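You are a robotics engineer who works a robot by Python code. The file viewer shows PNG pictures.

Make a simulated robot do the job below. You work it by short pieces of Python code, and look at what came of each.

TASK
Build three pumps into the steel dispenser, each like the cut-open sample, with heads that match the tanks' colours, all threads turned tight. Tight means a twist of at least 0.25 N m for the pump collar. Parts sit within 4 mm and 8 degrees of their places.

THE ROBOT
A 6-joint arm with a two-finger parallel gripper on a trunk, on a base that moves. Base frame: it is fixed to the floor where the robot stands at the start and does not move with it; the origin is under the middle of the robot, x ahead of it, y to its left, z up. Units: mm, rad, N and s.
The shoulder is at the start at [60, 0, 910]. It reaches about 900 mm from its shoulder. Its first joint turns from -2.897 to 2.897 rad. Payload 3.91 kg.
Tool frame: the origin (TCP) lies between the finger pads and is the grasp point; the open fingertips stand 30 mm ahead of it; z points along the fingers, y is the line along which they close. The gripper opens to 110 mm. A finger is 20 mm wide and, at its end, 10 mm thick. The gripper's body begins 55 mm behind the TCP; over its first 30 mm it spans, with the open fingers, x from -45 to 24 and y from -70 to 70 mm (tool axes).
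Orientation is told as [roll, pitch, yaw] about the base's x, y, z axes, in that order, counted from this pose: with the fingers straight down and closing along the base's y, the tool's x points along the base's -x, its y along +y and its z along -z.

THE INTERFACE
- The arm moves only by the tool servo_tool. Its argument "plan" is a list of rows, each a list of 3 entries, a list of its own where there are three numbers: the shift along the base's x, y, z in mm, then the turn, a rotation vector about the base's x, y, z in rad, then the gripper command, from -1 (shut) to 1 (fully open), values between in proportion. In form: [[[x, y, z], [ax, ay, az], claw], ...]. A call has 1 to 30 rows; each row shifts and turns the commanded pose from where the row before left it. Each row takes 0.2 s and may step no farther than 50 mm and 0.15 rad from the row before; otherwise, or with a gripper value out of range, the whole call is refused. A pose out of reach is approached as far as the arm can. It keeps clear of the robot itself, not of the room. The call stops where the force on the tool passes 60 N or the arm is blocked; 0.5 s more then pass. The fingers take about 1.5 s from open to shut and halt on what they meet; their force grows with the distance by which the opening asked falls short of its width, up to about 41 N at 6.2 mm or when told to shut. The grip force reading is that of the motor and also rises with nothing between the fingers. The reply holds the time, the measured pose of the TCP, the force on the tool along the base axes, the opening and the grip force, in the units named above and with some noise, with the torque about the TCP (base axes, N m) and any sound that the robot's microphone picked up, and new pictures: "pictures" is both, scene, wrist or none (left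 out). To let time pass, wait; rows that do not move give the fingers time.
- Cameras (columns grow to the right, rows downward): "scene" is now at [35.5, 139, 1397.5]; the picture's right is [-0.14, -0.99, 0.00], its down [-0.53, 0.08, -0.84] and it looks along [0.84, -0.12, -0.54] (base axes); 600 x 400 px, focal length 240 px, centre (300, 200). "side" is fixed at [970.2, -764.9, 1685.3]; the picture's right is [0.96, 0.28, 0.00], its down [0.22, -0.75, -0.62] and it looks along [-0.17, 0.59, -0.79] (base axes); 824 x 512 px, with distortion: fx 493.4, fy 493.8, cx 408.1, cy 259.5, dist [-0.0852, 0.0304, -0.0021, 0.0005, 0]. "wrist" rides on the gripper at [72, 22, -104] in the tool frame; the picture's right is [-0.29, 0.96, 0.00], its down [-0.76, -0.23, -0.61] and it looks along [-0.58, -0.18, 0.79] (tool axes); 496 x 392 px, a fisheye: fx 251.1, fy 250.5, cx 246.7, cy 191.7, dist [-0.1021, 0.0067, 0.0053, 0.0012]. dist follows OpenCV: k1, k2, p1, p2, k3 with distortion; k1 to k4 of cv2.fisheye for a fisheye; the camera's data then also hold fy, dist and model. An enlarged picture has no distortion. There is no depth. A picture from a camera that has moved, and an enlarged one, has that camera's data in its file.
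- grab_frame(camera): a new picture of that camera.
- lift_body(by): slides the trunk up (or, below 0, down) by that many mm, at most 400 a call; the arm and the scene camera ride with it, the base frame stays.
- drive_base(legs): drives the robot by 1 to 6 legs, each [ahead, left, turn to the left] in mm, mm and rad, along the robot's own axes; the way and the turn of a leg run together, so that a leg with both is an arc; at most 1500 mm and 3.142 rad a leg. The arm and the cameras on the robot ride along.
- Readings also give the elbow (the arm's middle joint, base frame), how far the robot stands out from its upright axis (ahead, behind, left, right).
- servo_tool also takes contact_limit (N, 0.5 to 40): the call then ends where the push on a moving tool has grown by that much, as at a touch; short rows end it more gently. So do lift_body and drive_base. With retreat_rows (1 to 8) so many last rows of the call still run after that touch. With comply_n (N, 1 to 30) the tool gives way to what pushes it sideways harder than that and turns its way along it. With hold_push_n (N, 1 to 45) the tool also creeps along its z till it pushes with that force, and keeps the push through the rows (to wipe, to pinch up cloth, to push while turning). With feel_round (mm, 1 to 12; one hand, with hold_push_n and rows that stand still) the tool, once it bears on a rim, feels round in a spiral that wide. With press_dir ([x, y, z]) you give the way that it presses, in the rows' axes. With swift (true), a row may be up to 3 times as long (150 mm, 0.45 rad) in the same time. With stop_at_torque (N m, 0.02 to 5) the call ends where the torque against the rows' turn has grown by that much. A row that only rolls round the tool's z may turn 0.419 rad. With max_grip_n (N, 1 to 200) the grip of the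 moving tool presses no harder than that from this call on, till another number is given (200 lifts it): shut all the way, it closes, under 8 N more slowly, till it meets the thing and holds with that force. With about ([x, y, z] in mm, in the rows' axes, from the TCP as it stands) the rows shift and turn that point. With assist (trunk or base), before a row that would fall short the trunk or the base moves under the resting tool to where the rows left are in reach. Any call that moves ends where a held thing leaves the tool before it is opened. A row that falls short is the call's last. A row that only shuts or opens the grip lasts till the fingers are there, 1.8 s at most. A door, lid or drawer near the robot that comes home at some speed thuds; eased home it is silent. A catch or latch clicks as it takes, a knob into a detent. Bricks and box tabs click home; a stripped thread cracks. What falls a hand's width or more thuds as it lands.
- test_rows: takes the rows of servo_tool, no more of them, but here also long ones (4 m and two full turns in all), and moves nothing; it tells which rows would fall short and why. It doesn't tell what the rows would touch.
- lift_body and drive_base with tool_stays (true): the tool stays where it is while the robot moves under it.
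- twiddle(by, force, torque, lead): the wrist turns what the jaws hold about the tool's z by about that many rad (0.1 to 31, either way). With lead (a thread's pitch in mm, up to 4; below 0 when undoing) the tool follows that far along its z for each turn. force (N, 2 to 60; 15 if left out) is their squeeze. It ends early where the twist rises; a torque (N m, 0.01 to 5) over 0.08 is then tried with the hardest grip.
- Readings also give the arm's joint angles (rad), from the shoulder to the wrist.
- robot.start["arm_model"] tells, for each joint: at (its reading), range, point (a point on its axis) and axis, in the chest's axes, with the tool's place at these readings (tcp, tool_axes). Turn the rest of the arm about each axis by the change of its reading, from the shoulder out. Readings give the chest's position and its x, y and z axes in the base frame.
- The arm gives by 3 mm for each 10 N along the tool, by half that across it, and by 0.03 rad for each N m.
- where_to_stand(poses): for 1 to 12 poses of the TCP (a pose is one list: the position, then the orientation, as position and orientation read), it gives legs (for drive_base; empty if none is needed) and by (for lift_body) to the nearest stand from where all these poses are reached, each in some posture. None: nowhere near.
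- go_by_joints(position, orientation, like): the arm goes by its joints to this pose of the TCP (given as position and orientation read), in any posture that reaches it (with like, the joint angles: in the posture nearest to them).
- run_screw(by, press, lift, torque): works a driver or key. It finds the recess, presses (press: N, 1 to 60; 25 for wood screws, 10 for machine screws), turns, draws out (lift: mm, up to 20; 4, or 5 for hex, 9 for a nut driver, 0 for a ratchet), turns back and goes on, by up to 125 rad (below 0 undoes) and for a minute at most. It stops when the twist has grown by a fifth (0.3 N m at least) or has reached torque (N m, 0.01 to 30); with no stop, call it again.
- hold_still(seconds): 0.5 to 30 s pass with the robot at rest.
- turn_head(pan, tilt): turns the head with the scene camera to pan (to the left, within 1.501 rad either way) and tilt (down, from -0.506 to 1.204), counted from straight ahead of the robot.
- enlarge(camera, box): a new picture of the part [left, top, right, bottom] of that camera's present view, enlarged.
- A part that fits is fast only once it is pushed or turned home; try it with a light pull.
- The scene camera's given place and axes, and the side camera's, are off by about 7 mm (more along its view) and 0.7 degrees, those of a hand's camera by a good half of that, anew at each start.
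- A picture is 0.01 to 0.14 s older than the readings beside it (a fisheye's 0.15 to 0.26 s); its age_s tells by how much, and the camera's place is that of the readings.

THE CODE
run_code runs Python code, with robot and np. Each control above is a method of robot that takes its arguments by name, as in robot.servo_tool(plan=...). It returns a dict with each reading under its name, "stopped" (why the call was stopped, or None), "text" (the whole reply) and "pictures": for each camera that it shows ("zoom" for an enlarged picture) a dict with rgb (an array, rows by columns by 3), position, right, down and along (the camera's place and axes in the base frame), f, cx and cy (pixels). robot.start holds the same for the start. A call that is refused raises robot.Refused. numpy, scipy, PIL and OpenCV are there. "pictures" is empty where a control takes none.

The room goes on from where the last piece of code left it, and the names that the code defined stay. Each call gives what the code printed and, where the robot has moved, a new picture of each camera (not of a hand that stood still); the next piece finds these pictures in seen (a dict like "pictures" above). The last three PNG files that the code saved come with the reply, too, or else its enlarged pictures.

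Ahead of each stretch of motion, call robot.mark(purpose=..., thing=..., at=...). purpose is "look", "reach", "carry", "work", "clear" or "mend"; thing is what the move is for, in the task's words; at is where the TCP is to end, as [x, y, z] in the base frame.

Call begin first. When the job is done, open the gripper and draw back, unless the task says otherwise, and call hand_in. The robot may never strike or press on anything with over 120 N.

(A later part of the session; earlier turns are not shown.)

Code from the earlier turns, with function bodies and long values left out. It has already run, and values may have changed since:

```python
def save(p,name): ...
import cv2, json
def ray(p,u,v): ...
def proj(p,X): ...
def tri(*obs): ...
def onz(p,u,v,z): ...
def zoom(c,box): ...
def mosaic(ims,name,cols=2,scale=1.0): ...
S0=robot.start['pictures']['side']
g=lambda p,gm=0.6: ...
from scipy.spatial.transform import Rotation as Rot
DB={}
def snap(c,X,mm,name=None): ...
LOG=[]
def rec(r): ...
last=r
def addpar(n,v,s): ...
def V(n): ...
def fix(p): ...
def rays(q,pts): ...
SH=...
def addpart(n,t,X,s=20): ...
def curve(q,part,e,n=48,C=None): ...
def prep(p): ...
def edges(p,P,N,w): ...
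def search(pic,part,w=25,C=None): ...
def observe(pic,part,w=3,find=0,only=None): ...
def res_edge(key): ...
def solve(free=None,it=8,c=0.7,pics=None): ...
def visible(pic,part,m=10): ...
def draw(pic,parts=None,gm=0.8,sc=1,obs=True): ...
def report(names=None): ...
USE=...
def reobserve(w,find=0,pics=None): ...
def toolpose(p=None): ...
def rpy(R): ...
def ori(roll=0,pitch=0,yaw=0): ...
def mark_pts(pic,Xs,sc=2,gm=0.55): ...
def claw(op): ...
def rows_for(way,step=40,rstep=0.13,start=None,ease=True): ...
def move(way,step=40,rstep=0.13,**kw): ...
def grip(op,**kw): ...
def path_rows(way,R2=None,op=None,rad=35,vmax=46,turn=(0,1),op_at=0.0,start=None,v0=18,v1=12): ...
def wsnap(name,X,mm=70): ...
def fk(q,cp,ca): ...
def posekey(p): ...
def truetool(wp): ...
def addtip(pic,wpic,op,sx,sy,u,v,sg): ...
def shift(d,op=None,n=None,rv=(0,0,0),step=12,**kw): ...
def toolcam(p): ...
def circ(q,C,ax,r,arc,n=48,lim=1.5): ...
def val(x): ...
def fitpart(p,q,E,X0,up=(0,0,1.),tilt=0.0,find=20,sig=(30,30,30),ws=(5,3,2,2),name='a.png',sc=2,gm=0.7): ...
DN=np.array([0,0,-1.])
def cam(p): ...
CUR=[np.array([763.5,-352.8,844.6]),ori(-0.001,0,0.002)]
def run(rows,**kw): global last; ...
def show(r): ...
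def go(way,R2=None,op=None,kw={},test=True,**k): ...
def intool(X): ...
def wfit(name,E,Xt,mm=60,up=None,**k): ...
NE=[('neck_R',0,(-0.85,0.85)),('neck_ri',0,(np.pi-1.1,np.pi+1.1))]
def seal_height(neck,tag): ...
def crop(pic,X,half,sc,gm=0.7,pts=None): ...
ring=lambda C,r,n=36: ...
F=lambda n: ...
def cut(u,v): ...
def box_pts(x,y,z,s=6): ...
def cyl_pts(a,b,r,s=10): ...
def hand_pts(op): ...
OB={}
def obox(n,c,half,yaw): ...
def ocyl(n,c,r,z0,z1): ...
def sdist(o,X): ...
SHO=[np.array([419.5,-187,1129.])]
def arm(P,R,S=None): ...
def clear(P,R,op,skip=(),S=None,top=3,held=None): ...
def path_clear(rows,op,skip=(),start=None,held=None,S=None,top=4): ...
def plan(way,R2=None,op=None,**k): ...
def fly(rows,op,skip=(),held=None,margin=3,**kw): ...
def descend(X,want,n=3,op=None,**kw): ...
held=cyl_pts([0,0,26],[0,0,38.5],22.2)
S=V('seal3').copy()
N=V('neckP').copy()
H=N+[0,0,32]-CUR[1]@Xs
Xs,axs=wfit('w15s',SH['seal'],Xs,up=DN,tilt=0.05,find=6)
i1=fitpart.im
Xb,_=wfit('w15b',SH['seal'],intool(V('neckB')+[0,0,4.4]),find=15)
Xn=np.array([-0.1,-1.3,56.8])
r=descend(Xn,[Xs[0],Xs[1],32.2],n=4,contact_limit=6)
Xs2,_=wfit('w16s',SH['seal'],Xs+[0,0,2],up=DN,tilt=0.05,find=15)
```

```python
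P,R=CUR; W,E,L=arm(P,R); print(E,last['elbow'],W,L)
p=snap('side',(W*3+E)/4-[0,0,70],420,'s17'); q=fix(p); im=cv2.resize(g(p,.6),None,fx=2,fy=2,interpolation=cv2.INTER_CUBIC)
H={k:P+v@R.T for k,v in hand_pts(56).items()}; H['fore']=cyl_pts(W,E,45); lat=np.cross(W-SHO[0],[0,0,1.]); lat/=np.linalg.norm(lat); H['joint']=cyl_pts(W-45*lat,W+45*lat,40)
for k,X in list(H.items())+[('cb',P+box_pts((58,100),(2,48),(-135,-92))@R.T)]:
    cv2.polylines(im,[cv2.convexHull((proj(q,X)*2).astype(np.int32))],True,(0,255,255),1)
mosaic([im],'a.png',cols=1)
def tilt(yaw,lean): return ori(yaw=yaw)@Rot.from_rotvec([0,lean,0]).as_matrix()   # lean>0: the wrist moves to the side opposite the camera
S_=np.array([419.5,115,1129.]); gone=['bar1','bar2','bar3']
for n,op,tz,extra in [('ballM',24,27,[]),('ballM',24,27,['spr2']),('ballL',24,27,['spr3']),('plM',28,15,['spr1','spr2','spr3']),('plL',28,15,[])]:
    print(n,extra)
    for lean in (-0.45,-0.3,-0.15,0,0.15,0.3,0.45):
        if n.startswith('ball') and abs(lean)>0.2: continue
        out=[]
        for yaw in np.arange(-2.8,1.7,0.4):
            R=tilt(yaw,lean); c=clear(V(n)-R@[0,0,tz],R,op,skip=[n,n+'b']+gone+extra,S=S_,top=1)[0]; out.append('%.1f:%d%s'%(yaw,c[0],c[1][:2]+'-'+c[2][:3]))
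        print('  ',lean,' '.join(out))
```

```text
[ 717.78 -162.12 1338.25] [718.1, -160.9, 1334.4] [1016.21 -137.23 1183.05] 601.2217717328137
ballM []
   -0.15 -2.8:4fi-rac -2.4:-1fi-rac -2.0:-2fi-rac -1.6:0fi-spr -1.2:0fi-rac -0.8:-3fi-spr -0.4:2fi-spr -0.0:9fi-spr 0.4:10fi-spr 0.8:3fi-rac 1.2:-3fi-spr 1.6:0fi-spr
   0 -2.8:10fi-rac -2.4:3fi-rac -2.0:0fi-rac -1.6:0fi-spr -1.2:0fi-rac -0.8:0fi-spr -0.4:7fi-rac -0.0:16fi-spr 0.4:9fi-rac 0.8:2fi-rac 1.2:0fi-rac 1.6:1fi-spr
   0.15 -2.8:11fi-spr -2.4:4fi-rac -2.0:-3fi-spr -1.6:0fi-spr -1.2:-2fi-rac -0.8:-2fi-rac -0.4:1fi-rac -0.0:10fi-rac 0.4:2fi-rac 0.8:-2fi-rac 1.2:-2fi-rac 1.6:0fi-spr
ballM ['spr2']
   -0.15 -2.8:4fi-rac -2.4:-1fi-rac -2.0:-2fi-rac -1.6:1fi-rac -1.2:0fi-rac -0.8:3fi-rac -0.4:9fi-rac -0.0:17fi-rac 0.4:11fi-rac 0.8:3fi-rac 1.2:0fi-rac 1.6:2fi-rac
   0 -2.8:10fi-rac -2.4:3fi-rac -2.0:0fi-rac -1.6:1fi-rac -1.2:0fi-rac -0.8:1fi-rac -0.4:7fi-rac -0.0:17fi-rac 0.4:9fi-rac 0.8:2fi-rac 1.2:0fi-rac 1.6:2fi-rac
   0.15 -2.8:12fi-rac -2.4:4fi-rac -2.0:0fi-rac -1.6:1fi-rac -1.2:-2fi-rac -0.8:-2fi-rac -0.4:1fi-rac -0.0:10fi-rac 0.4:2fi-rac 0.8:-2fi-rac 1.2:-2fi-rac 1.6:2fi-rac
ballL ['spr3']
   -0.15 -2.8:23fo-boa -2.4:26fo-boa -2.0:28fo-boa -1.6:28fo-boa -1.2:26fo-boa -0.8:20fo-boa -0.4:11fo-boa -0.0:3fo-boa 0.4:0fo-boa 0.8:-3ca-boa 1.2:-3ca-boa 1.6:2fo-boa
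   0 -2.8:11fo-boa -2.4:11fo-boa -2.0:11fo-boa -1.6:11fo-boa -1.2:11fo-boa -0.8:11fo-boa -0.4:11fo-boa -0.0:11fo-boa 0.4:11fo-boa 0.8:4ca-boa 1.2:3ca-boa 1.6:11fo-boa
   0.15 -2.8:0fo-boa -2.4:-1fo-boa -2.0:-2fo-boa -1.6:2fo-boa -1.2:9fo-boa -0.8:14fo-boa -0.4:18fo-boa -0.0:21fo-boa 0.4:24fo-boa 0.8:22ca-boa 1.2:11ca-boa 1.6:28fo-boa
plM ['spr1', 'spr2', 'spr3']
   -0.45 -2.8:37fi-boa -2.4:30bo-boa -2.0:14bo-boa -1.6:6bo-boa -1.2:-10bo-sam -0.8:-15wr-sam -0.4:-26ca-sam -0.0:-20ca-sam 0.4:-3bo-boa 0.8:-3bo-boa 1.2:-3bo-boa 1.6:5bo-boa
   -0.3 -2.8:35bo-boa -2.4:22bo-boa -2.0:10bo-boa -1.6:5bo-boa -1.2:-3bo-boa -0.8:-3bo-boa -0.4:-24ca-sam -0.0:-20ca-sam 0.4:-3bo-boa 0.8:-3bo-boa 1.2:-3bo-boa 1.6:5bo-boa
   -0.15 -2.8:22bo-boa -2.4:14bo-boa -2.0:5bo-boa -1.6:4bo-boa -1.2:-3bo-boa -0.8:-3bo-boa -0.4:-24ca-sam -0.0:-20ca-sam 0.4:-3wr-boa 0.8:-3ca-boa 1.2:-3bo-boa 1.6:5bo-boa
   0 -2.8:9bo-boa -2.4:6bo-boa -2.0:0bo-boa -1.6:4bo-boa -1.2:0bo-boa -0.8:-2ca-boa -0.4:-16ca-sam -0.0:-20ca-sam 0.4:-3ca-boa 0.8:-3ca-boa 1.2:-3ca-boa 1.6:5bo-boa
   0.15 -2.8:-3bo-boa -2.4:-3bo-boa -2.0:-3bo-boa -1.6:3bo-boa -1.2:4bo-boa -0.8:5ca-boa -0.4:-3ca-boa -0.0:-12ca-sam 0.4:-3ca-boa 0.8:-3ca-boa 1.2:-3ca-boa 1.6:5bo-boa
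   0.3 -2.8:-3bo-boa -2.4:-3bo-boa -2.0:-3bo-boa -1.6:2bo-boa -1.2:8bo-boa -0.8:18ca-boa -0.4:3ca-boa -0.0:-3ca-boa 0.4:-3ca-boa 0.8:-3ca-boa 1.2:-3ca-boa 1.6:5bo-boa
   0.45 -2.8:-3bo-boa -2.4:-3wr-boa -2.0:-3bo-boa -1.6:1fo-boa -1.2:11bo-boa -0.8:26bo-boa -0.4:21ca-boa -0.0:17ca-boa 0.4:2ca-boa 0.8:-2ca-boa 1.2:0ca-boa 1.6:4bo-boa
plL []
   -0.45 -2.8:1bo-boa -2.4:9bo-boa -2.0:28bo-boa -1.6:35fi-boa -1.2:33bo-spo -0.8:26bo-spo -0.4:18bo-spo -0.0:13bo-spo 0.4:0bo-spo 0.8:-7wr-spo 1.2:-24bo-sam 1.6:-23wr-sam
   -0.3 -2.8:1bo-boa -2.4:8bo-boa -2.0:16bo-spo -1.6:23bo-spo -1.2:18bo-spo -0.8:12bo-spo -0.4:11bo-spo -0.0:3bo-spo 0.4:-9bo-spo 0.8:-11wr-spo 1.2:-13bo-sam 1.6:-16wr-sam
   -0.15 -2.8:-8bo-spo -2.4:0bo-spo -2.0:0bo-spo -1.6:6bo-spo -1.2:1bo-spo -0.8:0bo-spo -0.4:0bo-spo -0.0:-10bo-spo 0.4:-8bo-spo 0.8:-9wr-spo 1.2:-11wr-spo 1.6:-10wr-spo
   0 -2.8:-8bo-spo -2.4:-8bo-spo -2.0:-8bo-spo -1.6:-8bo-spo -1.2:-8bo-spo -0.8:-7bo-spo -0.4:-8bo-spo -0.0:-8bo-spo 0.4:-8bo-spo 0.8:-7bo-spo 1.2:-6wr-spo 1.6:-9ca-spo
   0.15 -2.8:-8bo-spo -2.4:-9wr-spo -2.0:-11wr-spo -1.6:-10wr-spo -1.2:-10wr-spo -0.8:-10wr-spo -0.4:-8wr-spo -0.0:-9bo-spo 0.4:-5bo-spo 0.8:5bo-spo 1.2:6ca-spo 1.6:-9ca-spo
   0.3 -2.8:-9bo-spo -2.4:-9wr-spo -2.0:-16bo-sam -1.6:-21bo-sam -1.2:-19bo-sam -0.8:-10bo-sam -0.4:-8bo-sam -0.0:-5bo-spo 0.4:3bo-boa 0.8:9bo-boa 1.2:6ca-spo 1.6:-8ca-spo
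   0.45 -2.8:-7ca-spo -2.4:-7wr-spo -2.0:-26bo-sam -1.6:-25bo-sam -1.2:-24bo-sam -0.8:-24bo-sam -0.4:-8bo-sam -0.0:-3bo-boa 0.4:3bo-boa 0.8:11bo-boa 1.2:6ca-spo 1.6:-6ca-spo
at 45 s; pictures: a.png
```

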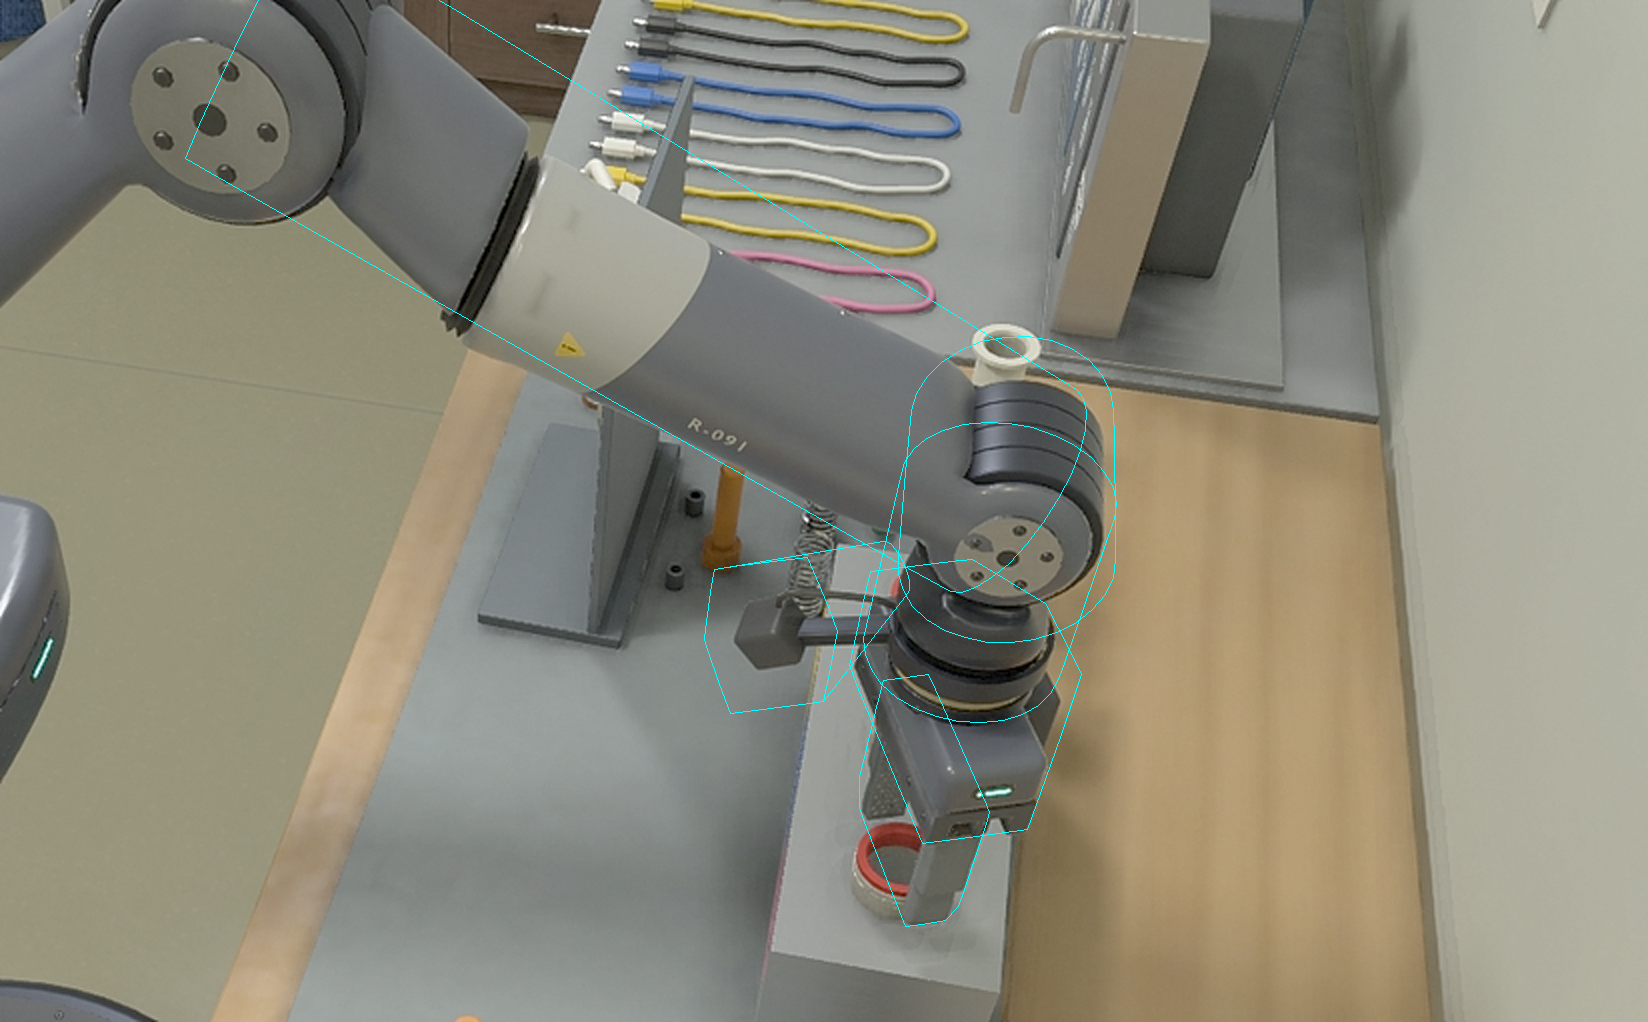

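```python
robot.mark(purpose='clear',thing='seal',at=(CUR[0]+[0,0,45]).tolist())
run(plan([CUR[0]+[0,0,45]]))
robot.mark(purpose='reach',thing='barrel',at=(V('bar1')+[0,0,26.8]).tolist())
def drive(leg):
    global last
    P0,R0_=toolpose(); c0=np.array(last['chest axes'])[0]
    last=rec(robot.drive_base(legs=[leg])); P1,R1=toolpose(); c1=np.array(last['chest axes'])[0]
    CUR[0]=P1; CUR[1]=Rot.from_rotvec([0,0,np.arctan2(c1[1],c1[0])-np.arctan2(c0[1],c0[0])]).as_matrix()@CUR[1]
    SHO[0]=np.array(last['chest position'])+60*c1; show(last); print(last['robot x, y, heading'],last['chest position'],last['chest axes'])
drive([2,302,0])
B=V('bar1').copy()
fly(plan([[B[0],B[1],CUR[0][2]-10],B+[0,0,26.8+20]],rad=15),56)
BE=[('bar_R',0,'far'),('bar_R',-3,'near'),(14.7,0,'all')]
X,_=wfit('w18',BE,intool(B),find=25); mosaic([fitpart.im],'a.png',cols=1)
```

```text
t 46.1 stop None P [1016.69 -137.27 1022.48] cur [1016.21 -137.23 1023.05] rpy [0.002, 0.003, 0.45] F [-0.1, -0.5, 1.7] T [-0.02, 0.01, -0.02] op 56.1 0.1 q [-0.08, 0.99, 0.0, 0.88, 0.0, 1.28, -0.37]
t 48.4 stop None P [1016.46  166.88 1021.63] cur [1016.46  166.88 1021.63] rpy [0.002, 0.002, 0.448] F [0.7, -0.1, 0.3] T [-0.01, -0.01, 0.03] op 56.1 0.0 q [-0.07, 0.99, 0.0, 0.88, 0.0, 1.28, -0.37]
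[358.2, 120.8, 0.008] [360.3, 119.7, 1129.6] [[1.0, 0.0048, -0.0012], [-0.0048, 1.0, -0.0007], [0.0012, 0.0007, 1.0]]
clearance [(16.9, 'finger', 'bar1', 2), (21.5, 'finger', 'bar2', 2), (33.0, 'finger', 'disp', 2)]
t 49.4 stop None P [1027.61  178.06  969.4 ] cur [1026.92  178.08  970.35] rpy [0.003, 0.002, 0.448] F [0.3, 0.3, -0.2] T [-0.01, -0.05, 0.02] op 56.1 0.1 q [-0.09, 1.09, 0.0, 0.85, 0.0, 1.21, -0.35]
w18 in tool [ 0.21  0.36 46.93] expected [-0.  -0.  46.8] axis [    0.     0. -1000.] (89, 126, 0.34)
at 49 s; pictures: scene, wrist, side, a.png
```

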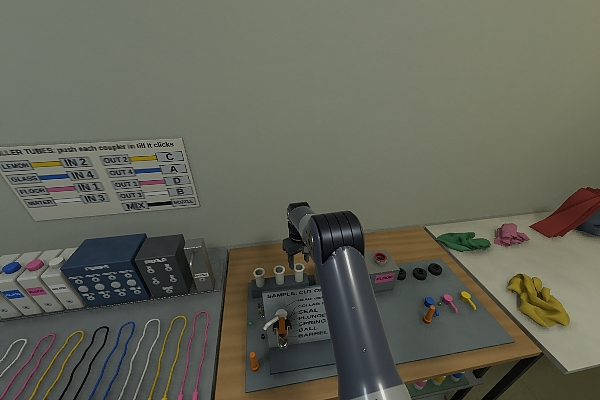

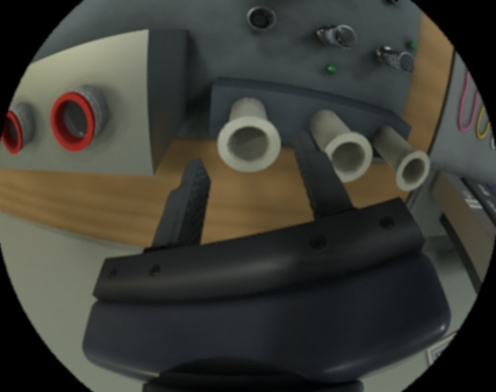

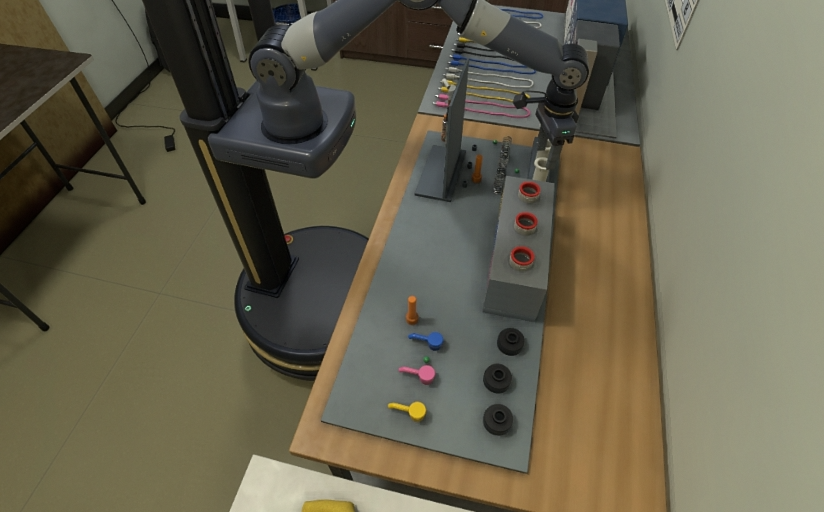

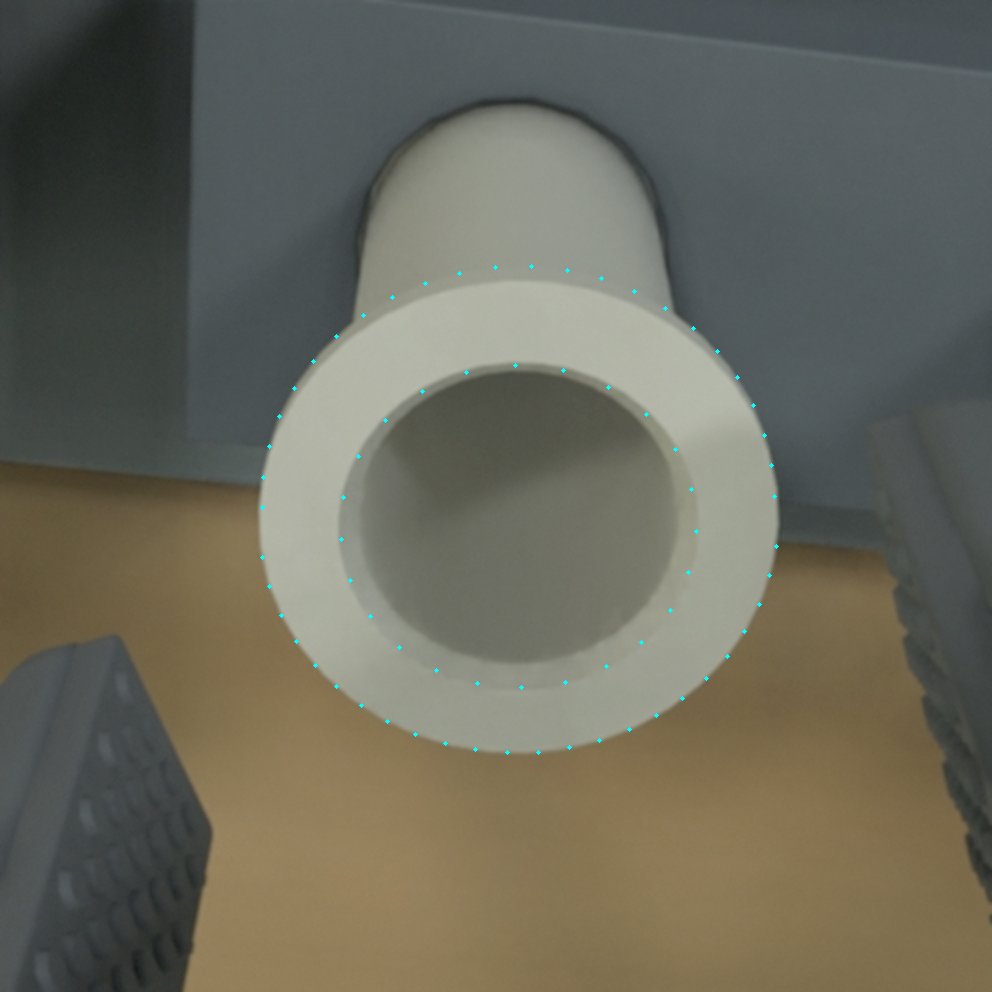

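```python
BE=[(21.47,0,'far'),(21.47,0,(np.pi-0.75,np.pi+0.75)),(14.95,0,'all')]
X,_=wfit('w18',BE,X,find=0,ws=(2,2,1.5)); i1=fitpart.im
Xy,_=wfit('w18y',SH['seal'],intool(V('neckY')+[0,0,4.4]),find=15); print('hand from seal Y',V('neckY')+[0,0,4.4]-CUR[1]@Xy,'from barrel',B-CUR[1]@X)
for n,mm in [('spr1',50),('spr2',50),('spr3',50),('ballM',30),('ballL',30)]: wsnap('w18_'+n,V(n),mm)
USE['w18']=['bar1']; observe('w18','bar1',2,10)
for n in ['ballM','ballL']: USE['w18_'+n]=[n]; observe('w18_'+n,n,3,15)
observe('s0_spring','ballM',2,5); observe('w4_spr','ballM',2,5); USE['s0_spring'].append('ballM'); USE['w4_spr']=['ballM']
CUR[0]=B-CUR[1]@X
descend(X,[0,0,26.5]); grip(0,max_grip_n=16)
Xs,axs=wfit('w19',BE,[0,0,26.5],up=DN,tilt=0.05,find=10); mosaic([i1,fitpart.im],'a.png')
mosaic([g(DB['w18_'+n],.7) for n in ['spr1','spr2','spr3','ballM']],'b.png')
```

```text
w18 in tool [ 0.01  0.32 47.26] expected [ 0.21  0.36 46.93] axis [    0.     0. -1000.] (137, 137, 0.14)
w18y in tool [  73.44 -104.27   21.32] expected [  73.2  -103.92   19.77] axis [    0.    -0. -1000.] (137, 141, 0.13)
hand from seal Y [1026.98  178.5   971.91] from barrel [1027.07  177.79  970.82]
t 50.2 stop None P [1026.47  178.52  950.53] cur [1026.92  178.08  950.05] rpy [0.002, 0.002, 0.448] F [-0.1, -0.3, 0.1] T [-0.02, 0.01, 0.02] op 56.1 0.0 q [-0.09, 1.12, 0.0, 0.86, 0.0, 1.17, -0.35]
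t 51.4 stop None P [1026.31  177.65  950.22] cur [1026.92  178.08  950.05] rpy [0.004, 0.007, 0.447] F [0.1, -0.3, 0.3] T [-0.01, -0.01, 0.01] op 42.0 14.7 q [-0.09, 1.12, 0.0, 0.86, 0.0, 1.18, -0.35]
   >> mean force: [-0.19, 0.13, -0.03]
w19 in tool [-1.02 -0.14 27.45] expected [ 0.   0.  26.5] axis [  10.81   -3.25 -999.94] (135, 137, 0.11)
at 51 s; pictures: scene, wrist, side, a.png, b.png
```

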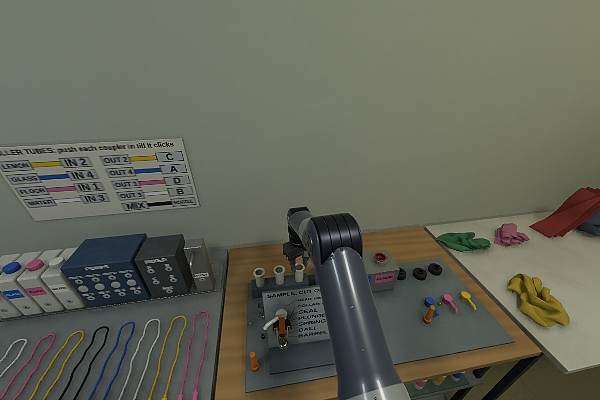

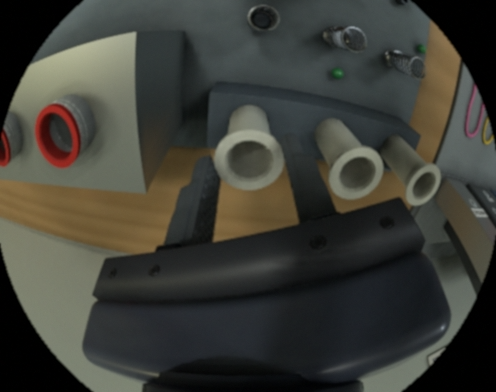

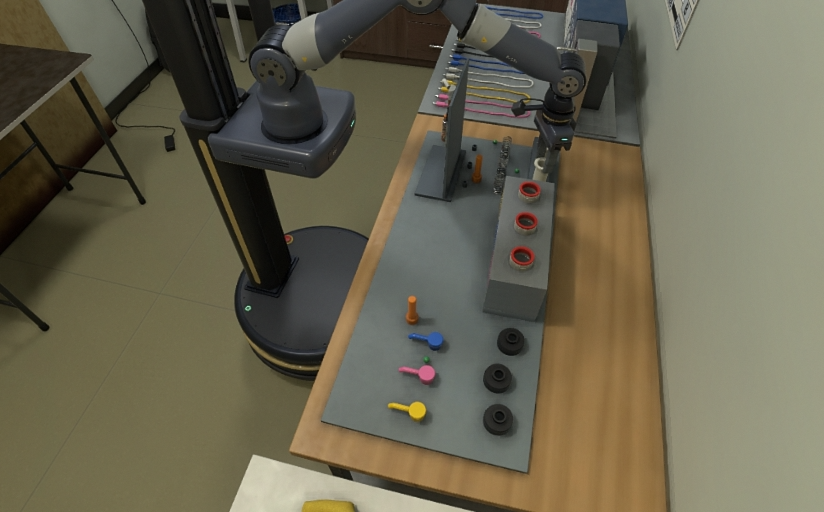

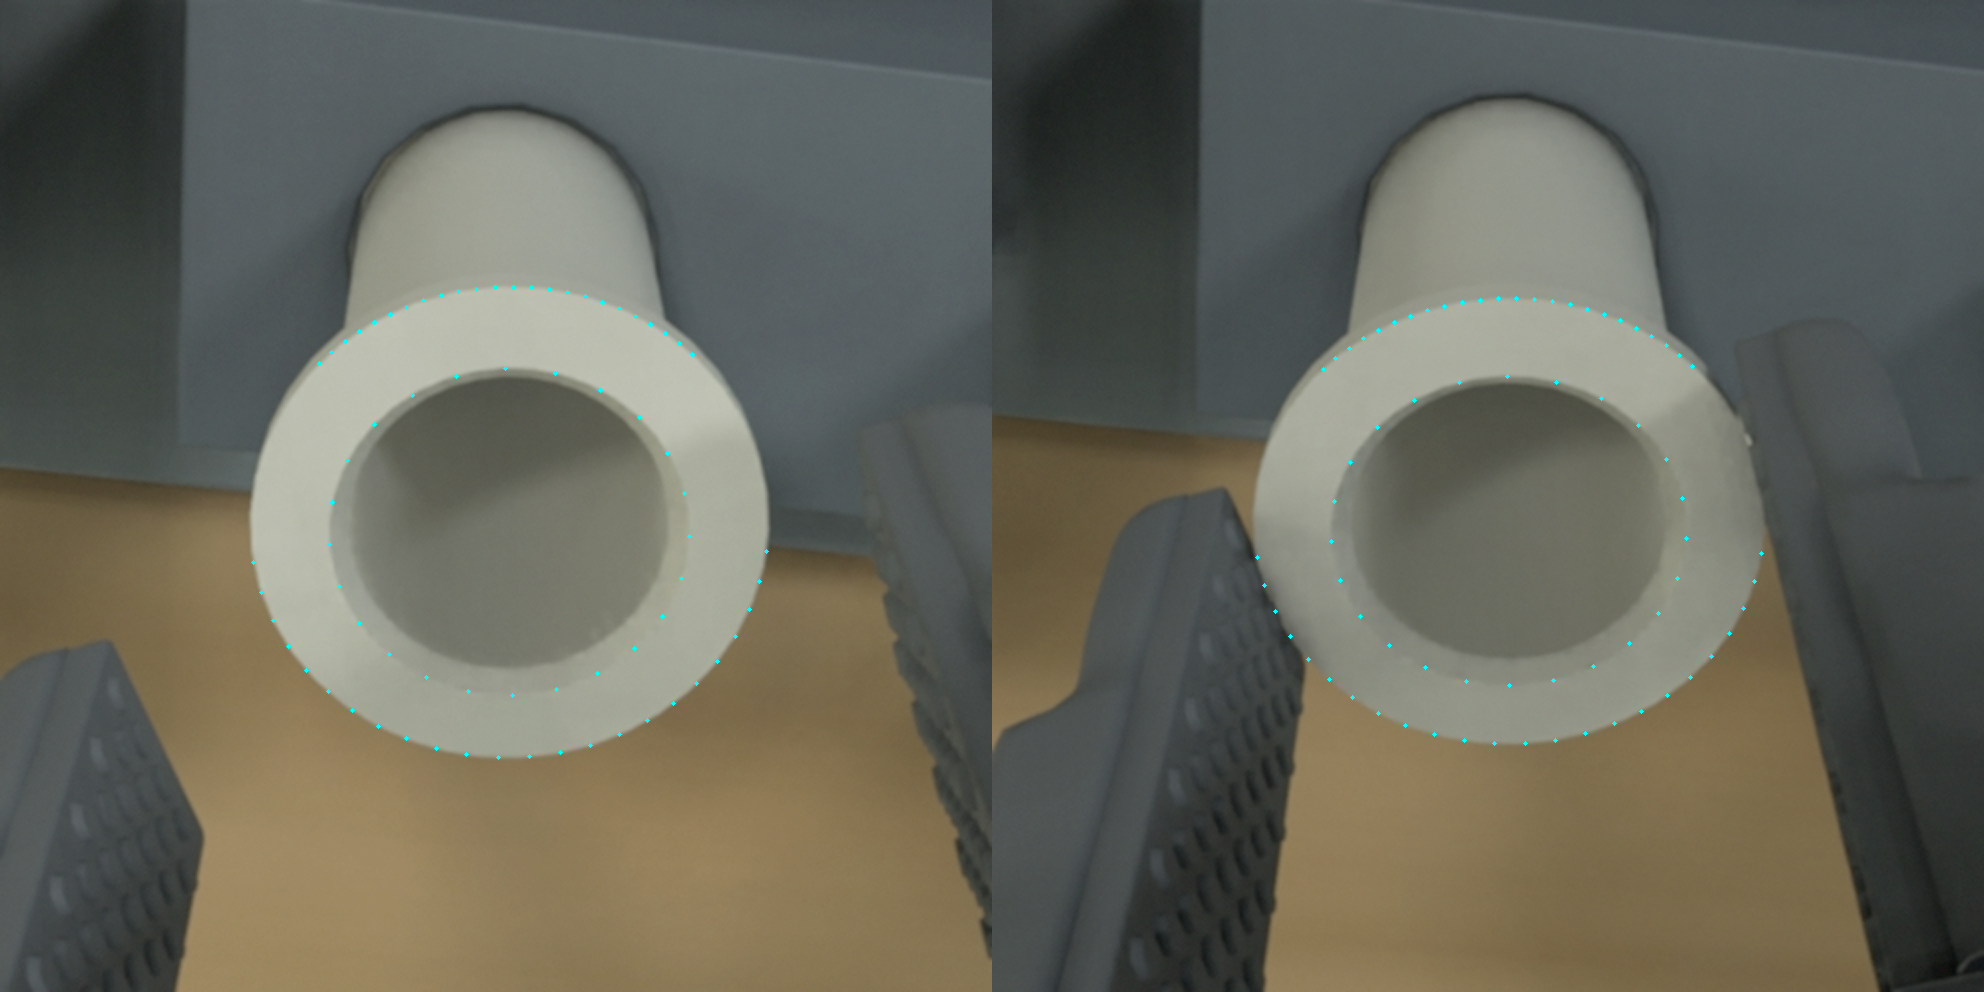

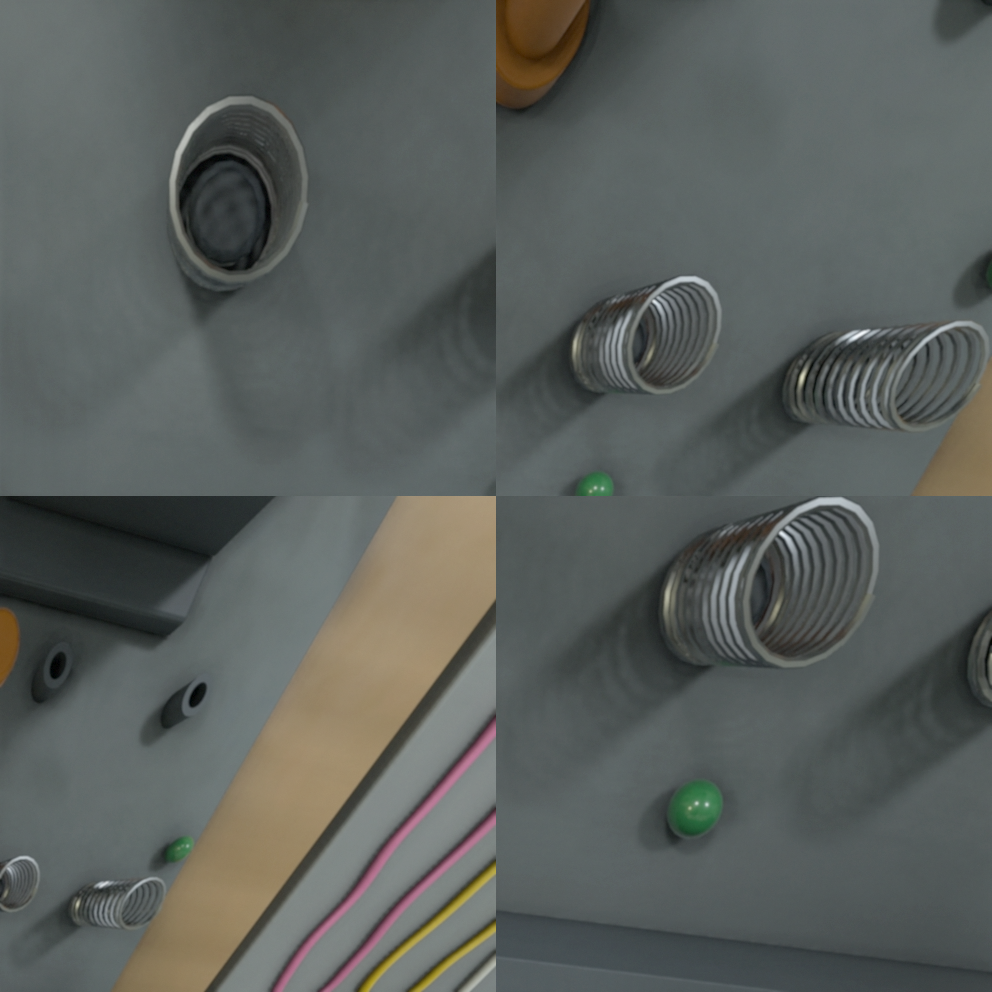

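```python
def barrel_to(neck,Xs,tag):
    N=V(neck)+[0,0,4.4]; H=N+[0,0,115+12]-CUR[1]@Xs
    robot.mark(purpose='carry',thing='barrel',at=(H-[0,0,122]).tolist())
    hb=np.vstack([cyl_pts([0,0,Xs[2]+3],[0,0,Xs[2]+94],16.3),cyl_pts([0,0,Xs[2]+94],[0,0,Xs[2]+115],8)])
    fly(plan([np.r_[CUR[0][:2],H[2]+8],H+[0,0,6],H],rad=38,v0=12),43,held=hb,skip=['rack'])
    return look_barrel(neck,Xs,tag)
BL=BE+[(16.25,-94,(np.pi-1.2,np.pi+1.2))]
SE=[('seal_R',-4,(np.pi-1.5,np.pi+1.5)),('seal_ri',-1.33,(np.pi-1.2,np.pi+1.2))]
def look_barrel(neck,Xs,tag):
    P,R=toolpose(); p=wsnap('w'+tag+'b',P+R@[0,0,62],105)
    X,ax=fitpart(p,toolcam(p),BL,Xs,up=DN,tilt=0.05,find=0,ws=(6,4,2,2)); print('barrel',X,ax*1000,fitpart.q,'cone at',X-94*ax); i1=fitpart.im
    E=intool(V(neck)+[0,0,4.4]); Xn,_=wfit('w'+tag+'n',SE,E,find=15,sig=(30,30,0.05)); i2=fitpart.im
    o=[n for n in('neckB','neckY','neckP') if n!=neck][0]
    Xo,_=wfit('w'+tag+'o',BE if o in INB else SH['seal'],intool(V(o)+[0,0,7.4 if o in INB else 4.4]),find=15); h=V(o)+[0,0,7.4 if o in INB else 4.4]-CUR[1]@Xo; print('target by neighbour',CUR[1].T@(V(neck)+[0,0,4.4]-h))
    mosaic([i1,i2],'a.png'); return X,ax,Xn
INB=[]
CUR[0]=B-CUR[1]@Xs; OB.pop('bar1')
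Xs,axs,Xn=barrel_to('neckP',Xs,'20')
```

```text
clearance [(12.3, 'held', 'neckP', 12), (18.7, 'held', 'neckB', 9), (19.4, 'held', 'neckY', 7), (21.5, 'finger', 'bar2', 0)]
t 55.2 stop None P [1018.   -136.01 1102.65] cur [1014.92 -137.01 1105.01] rpy [0.003, 0.005, 0.447] F [0.9, 0.0, -1.6] T [-0.02, -0.01, -0.03] op 42.0 14.7 q [0.41, 1.11, 0.0, 0.4, -0.0, 1.64, -0.85]
barrel [-0.97 -0.07 27.2 ] [   7.92   -3.   -999.96] (181, 187, 0.14) cone at [ -1.71   0.21 121.2 ]
w20n in tool [ -1.28  -1.04 154.45] expected [ -1.02  -0.14 154.45] axis [    0.    -0. -1000.] (92, 96, 0.31)
w20o in tool [-37.33  86.5  152.47] expected [-37.63  87.38 154.47] axis [    0.     0. -1000.] (126, 139, 0.22)
target by neighbour [ -0.71  -1.02 152.46]
at 55 s; pictures: scene, wrist, side, a.png
```

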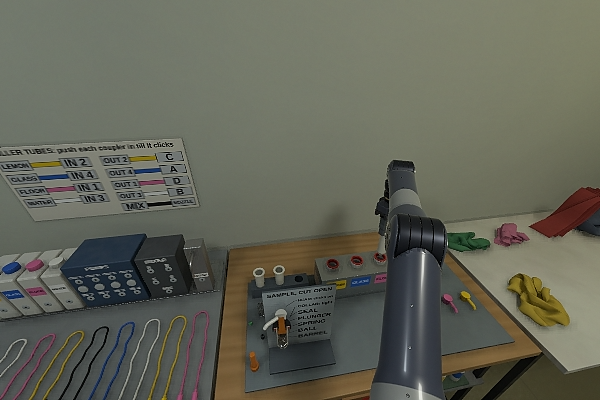

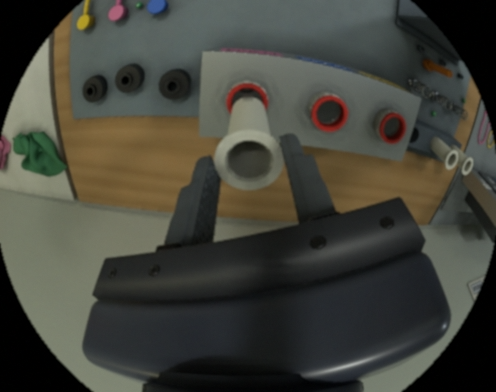

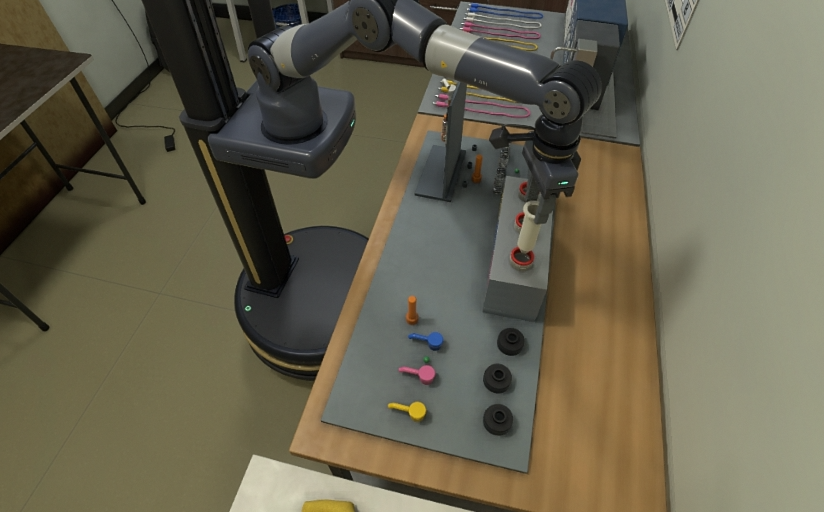

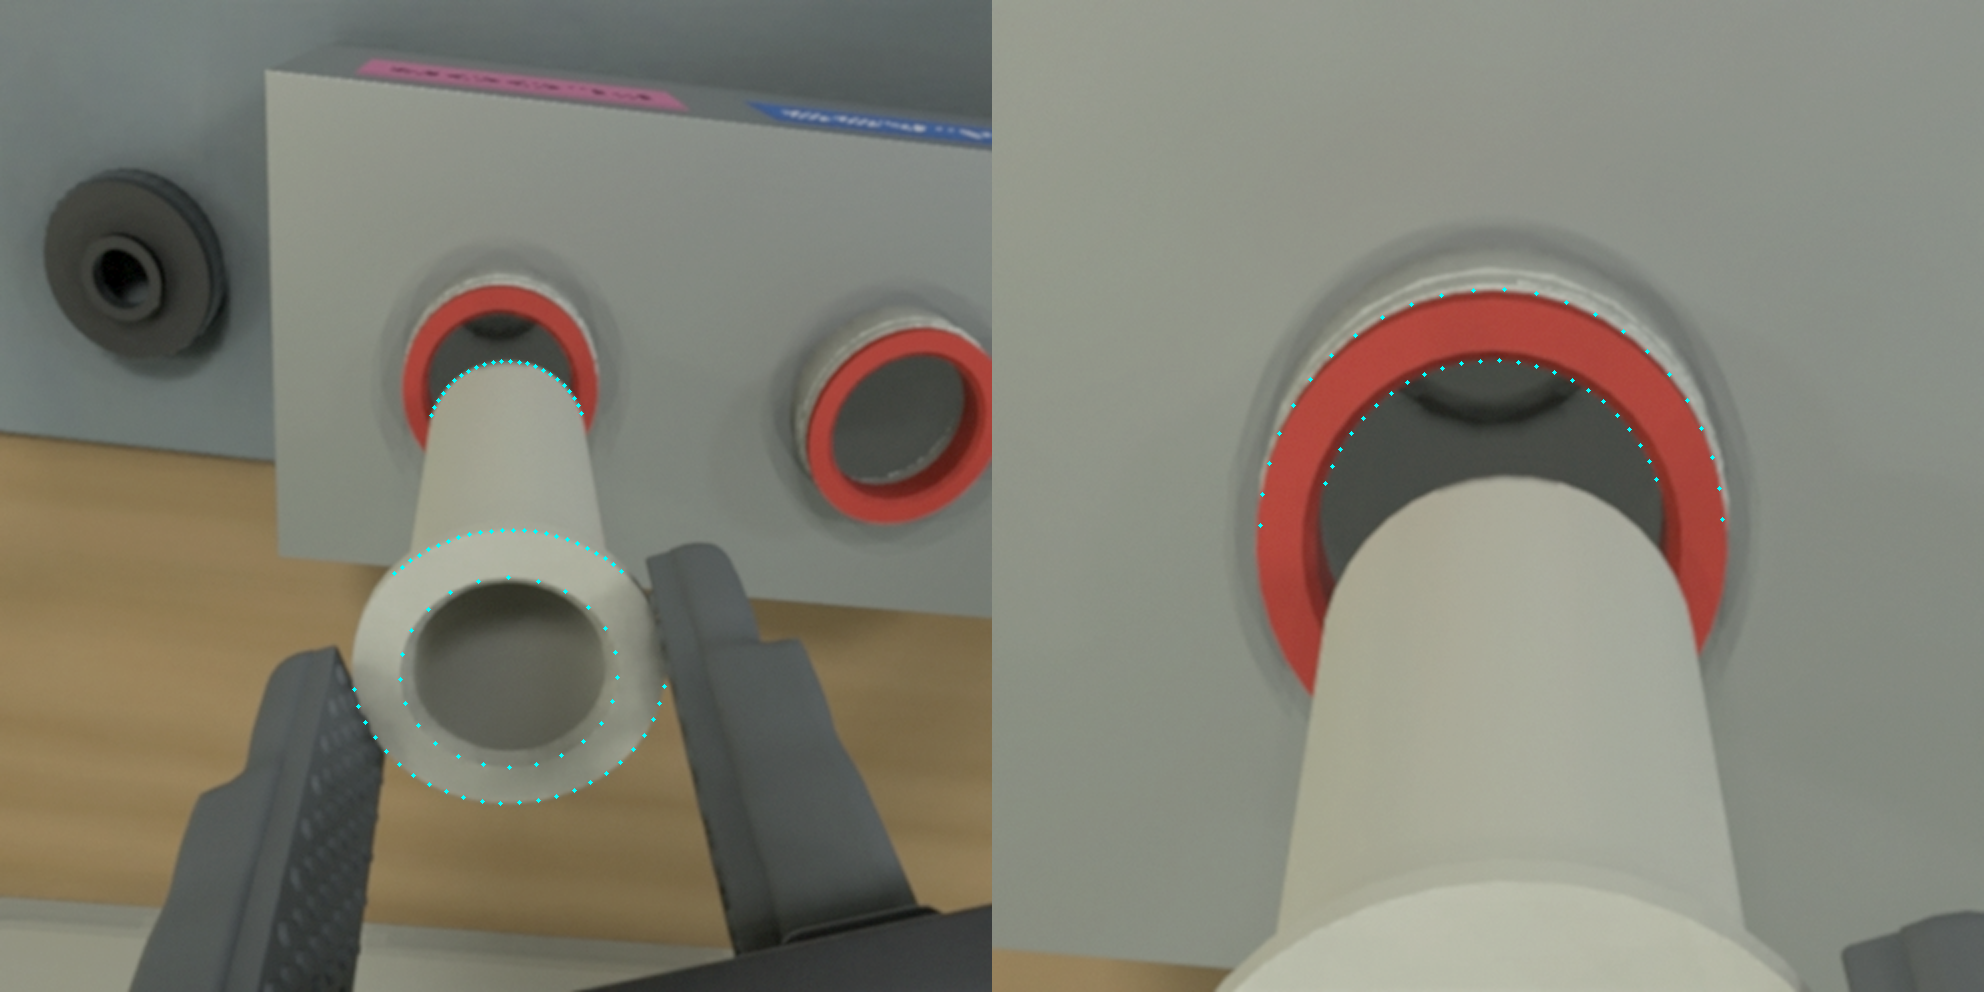

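```python
def avg_rpy(n=4): return np.mean([L['orientation'] for L in LOG[-n:]],0)
print(avg_rpy(6))
CUR[1]=ori(0.0025,0.003,0.448)
def insert_barrel(neck,Xs,axs,Xn):
    N=V(neck)+[0,0,4.4]; CUR[0]=N-CUR[1]@Xn
    d1=CUR[1]@(Xn-(Xs-94*axs)); d2=CUR[1]@(Xn-Xs); D=Xn[2]-32.0
    rows=[[[d1[0],d1[1],-10],[0,0,0],-1],[[0,0,-25],[0,0,0],-1]]+[[[(d2[0]-d1[0])/3,(d2[1]-d1[1])/3,-(D-35)/3],[0,0,0],-1]]*3
    r=run(rows,contact_limit=8); return r
r=insert_barrel('neckP',Xs,axs,np.array([-0.75,-1.03,152.5]))
def bar_height(neck,tag):
    snap('side',V(neck)+[0,0,5],60,'s'+tag); snap('scene',V(neck)+[0,0,5],60,'c'+tag)
    a=fitpart(DB['s'+tag],fix(DB['s'+tag]),[(21.47,0,(0.1,1.8)),(14.95,0,(0.3,2.8))],V(neck)+[0,0,8],sig=(2,.1,10),find=8,sc=1); print('side',a[0]-V(neck),fitpart.q); i1=crop('s'+tag,V(neck),90,4)
    mosaic([i1,crop('c'+tag,V(neck),60,6)],'b.png')
X2,ax2=wfit('w21',BE,Xs,up=DN,tilt=0.05,find=10); mosaic([fitpart.im],'a.png',cols=1); bar_height('neckP','21')
```

```text
[0.   0.01 0.45]
t 60.4 stop None P [1015.94 -134.61  982.44] cur [1015.1  -137.08  982.56] rpy [0.004, 0.007, 0.446] F [-0.5, -0.2, 0.4] T [-0.02, -0.05, -0.02] op 42.0 14.9 q [0.41, 1.2, 0.0, 0.59, -0.0, 1.36, -0.85]
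w21 in tool [-1.04 -0.1  27.34] expected [-0.97 -0.07 27.2 ] axis [  10.58   -1.68 -999.94] (138, 140, 0.12)
side [-0.06  0.   11.79] (95, 96, 0.1)
at 60 s; pictures: scene, wrist, side, a.png, b.png
```

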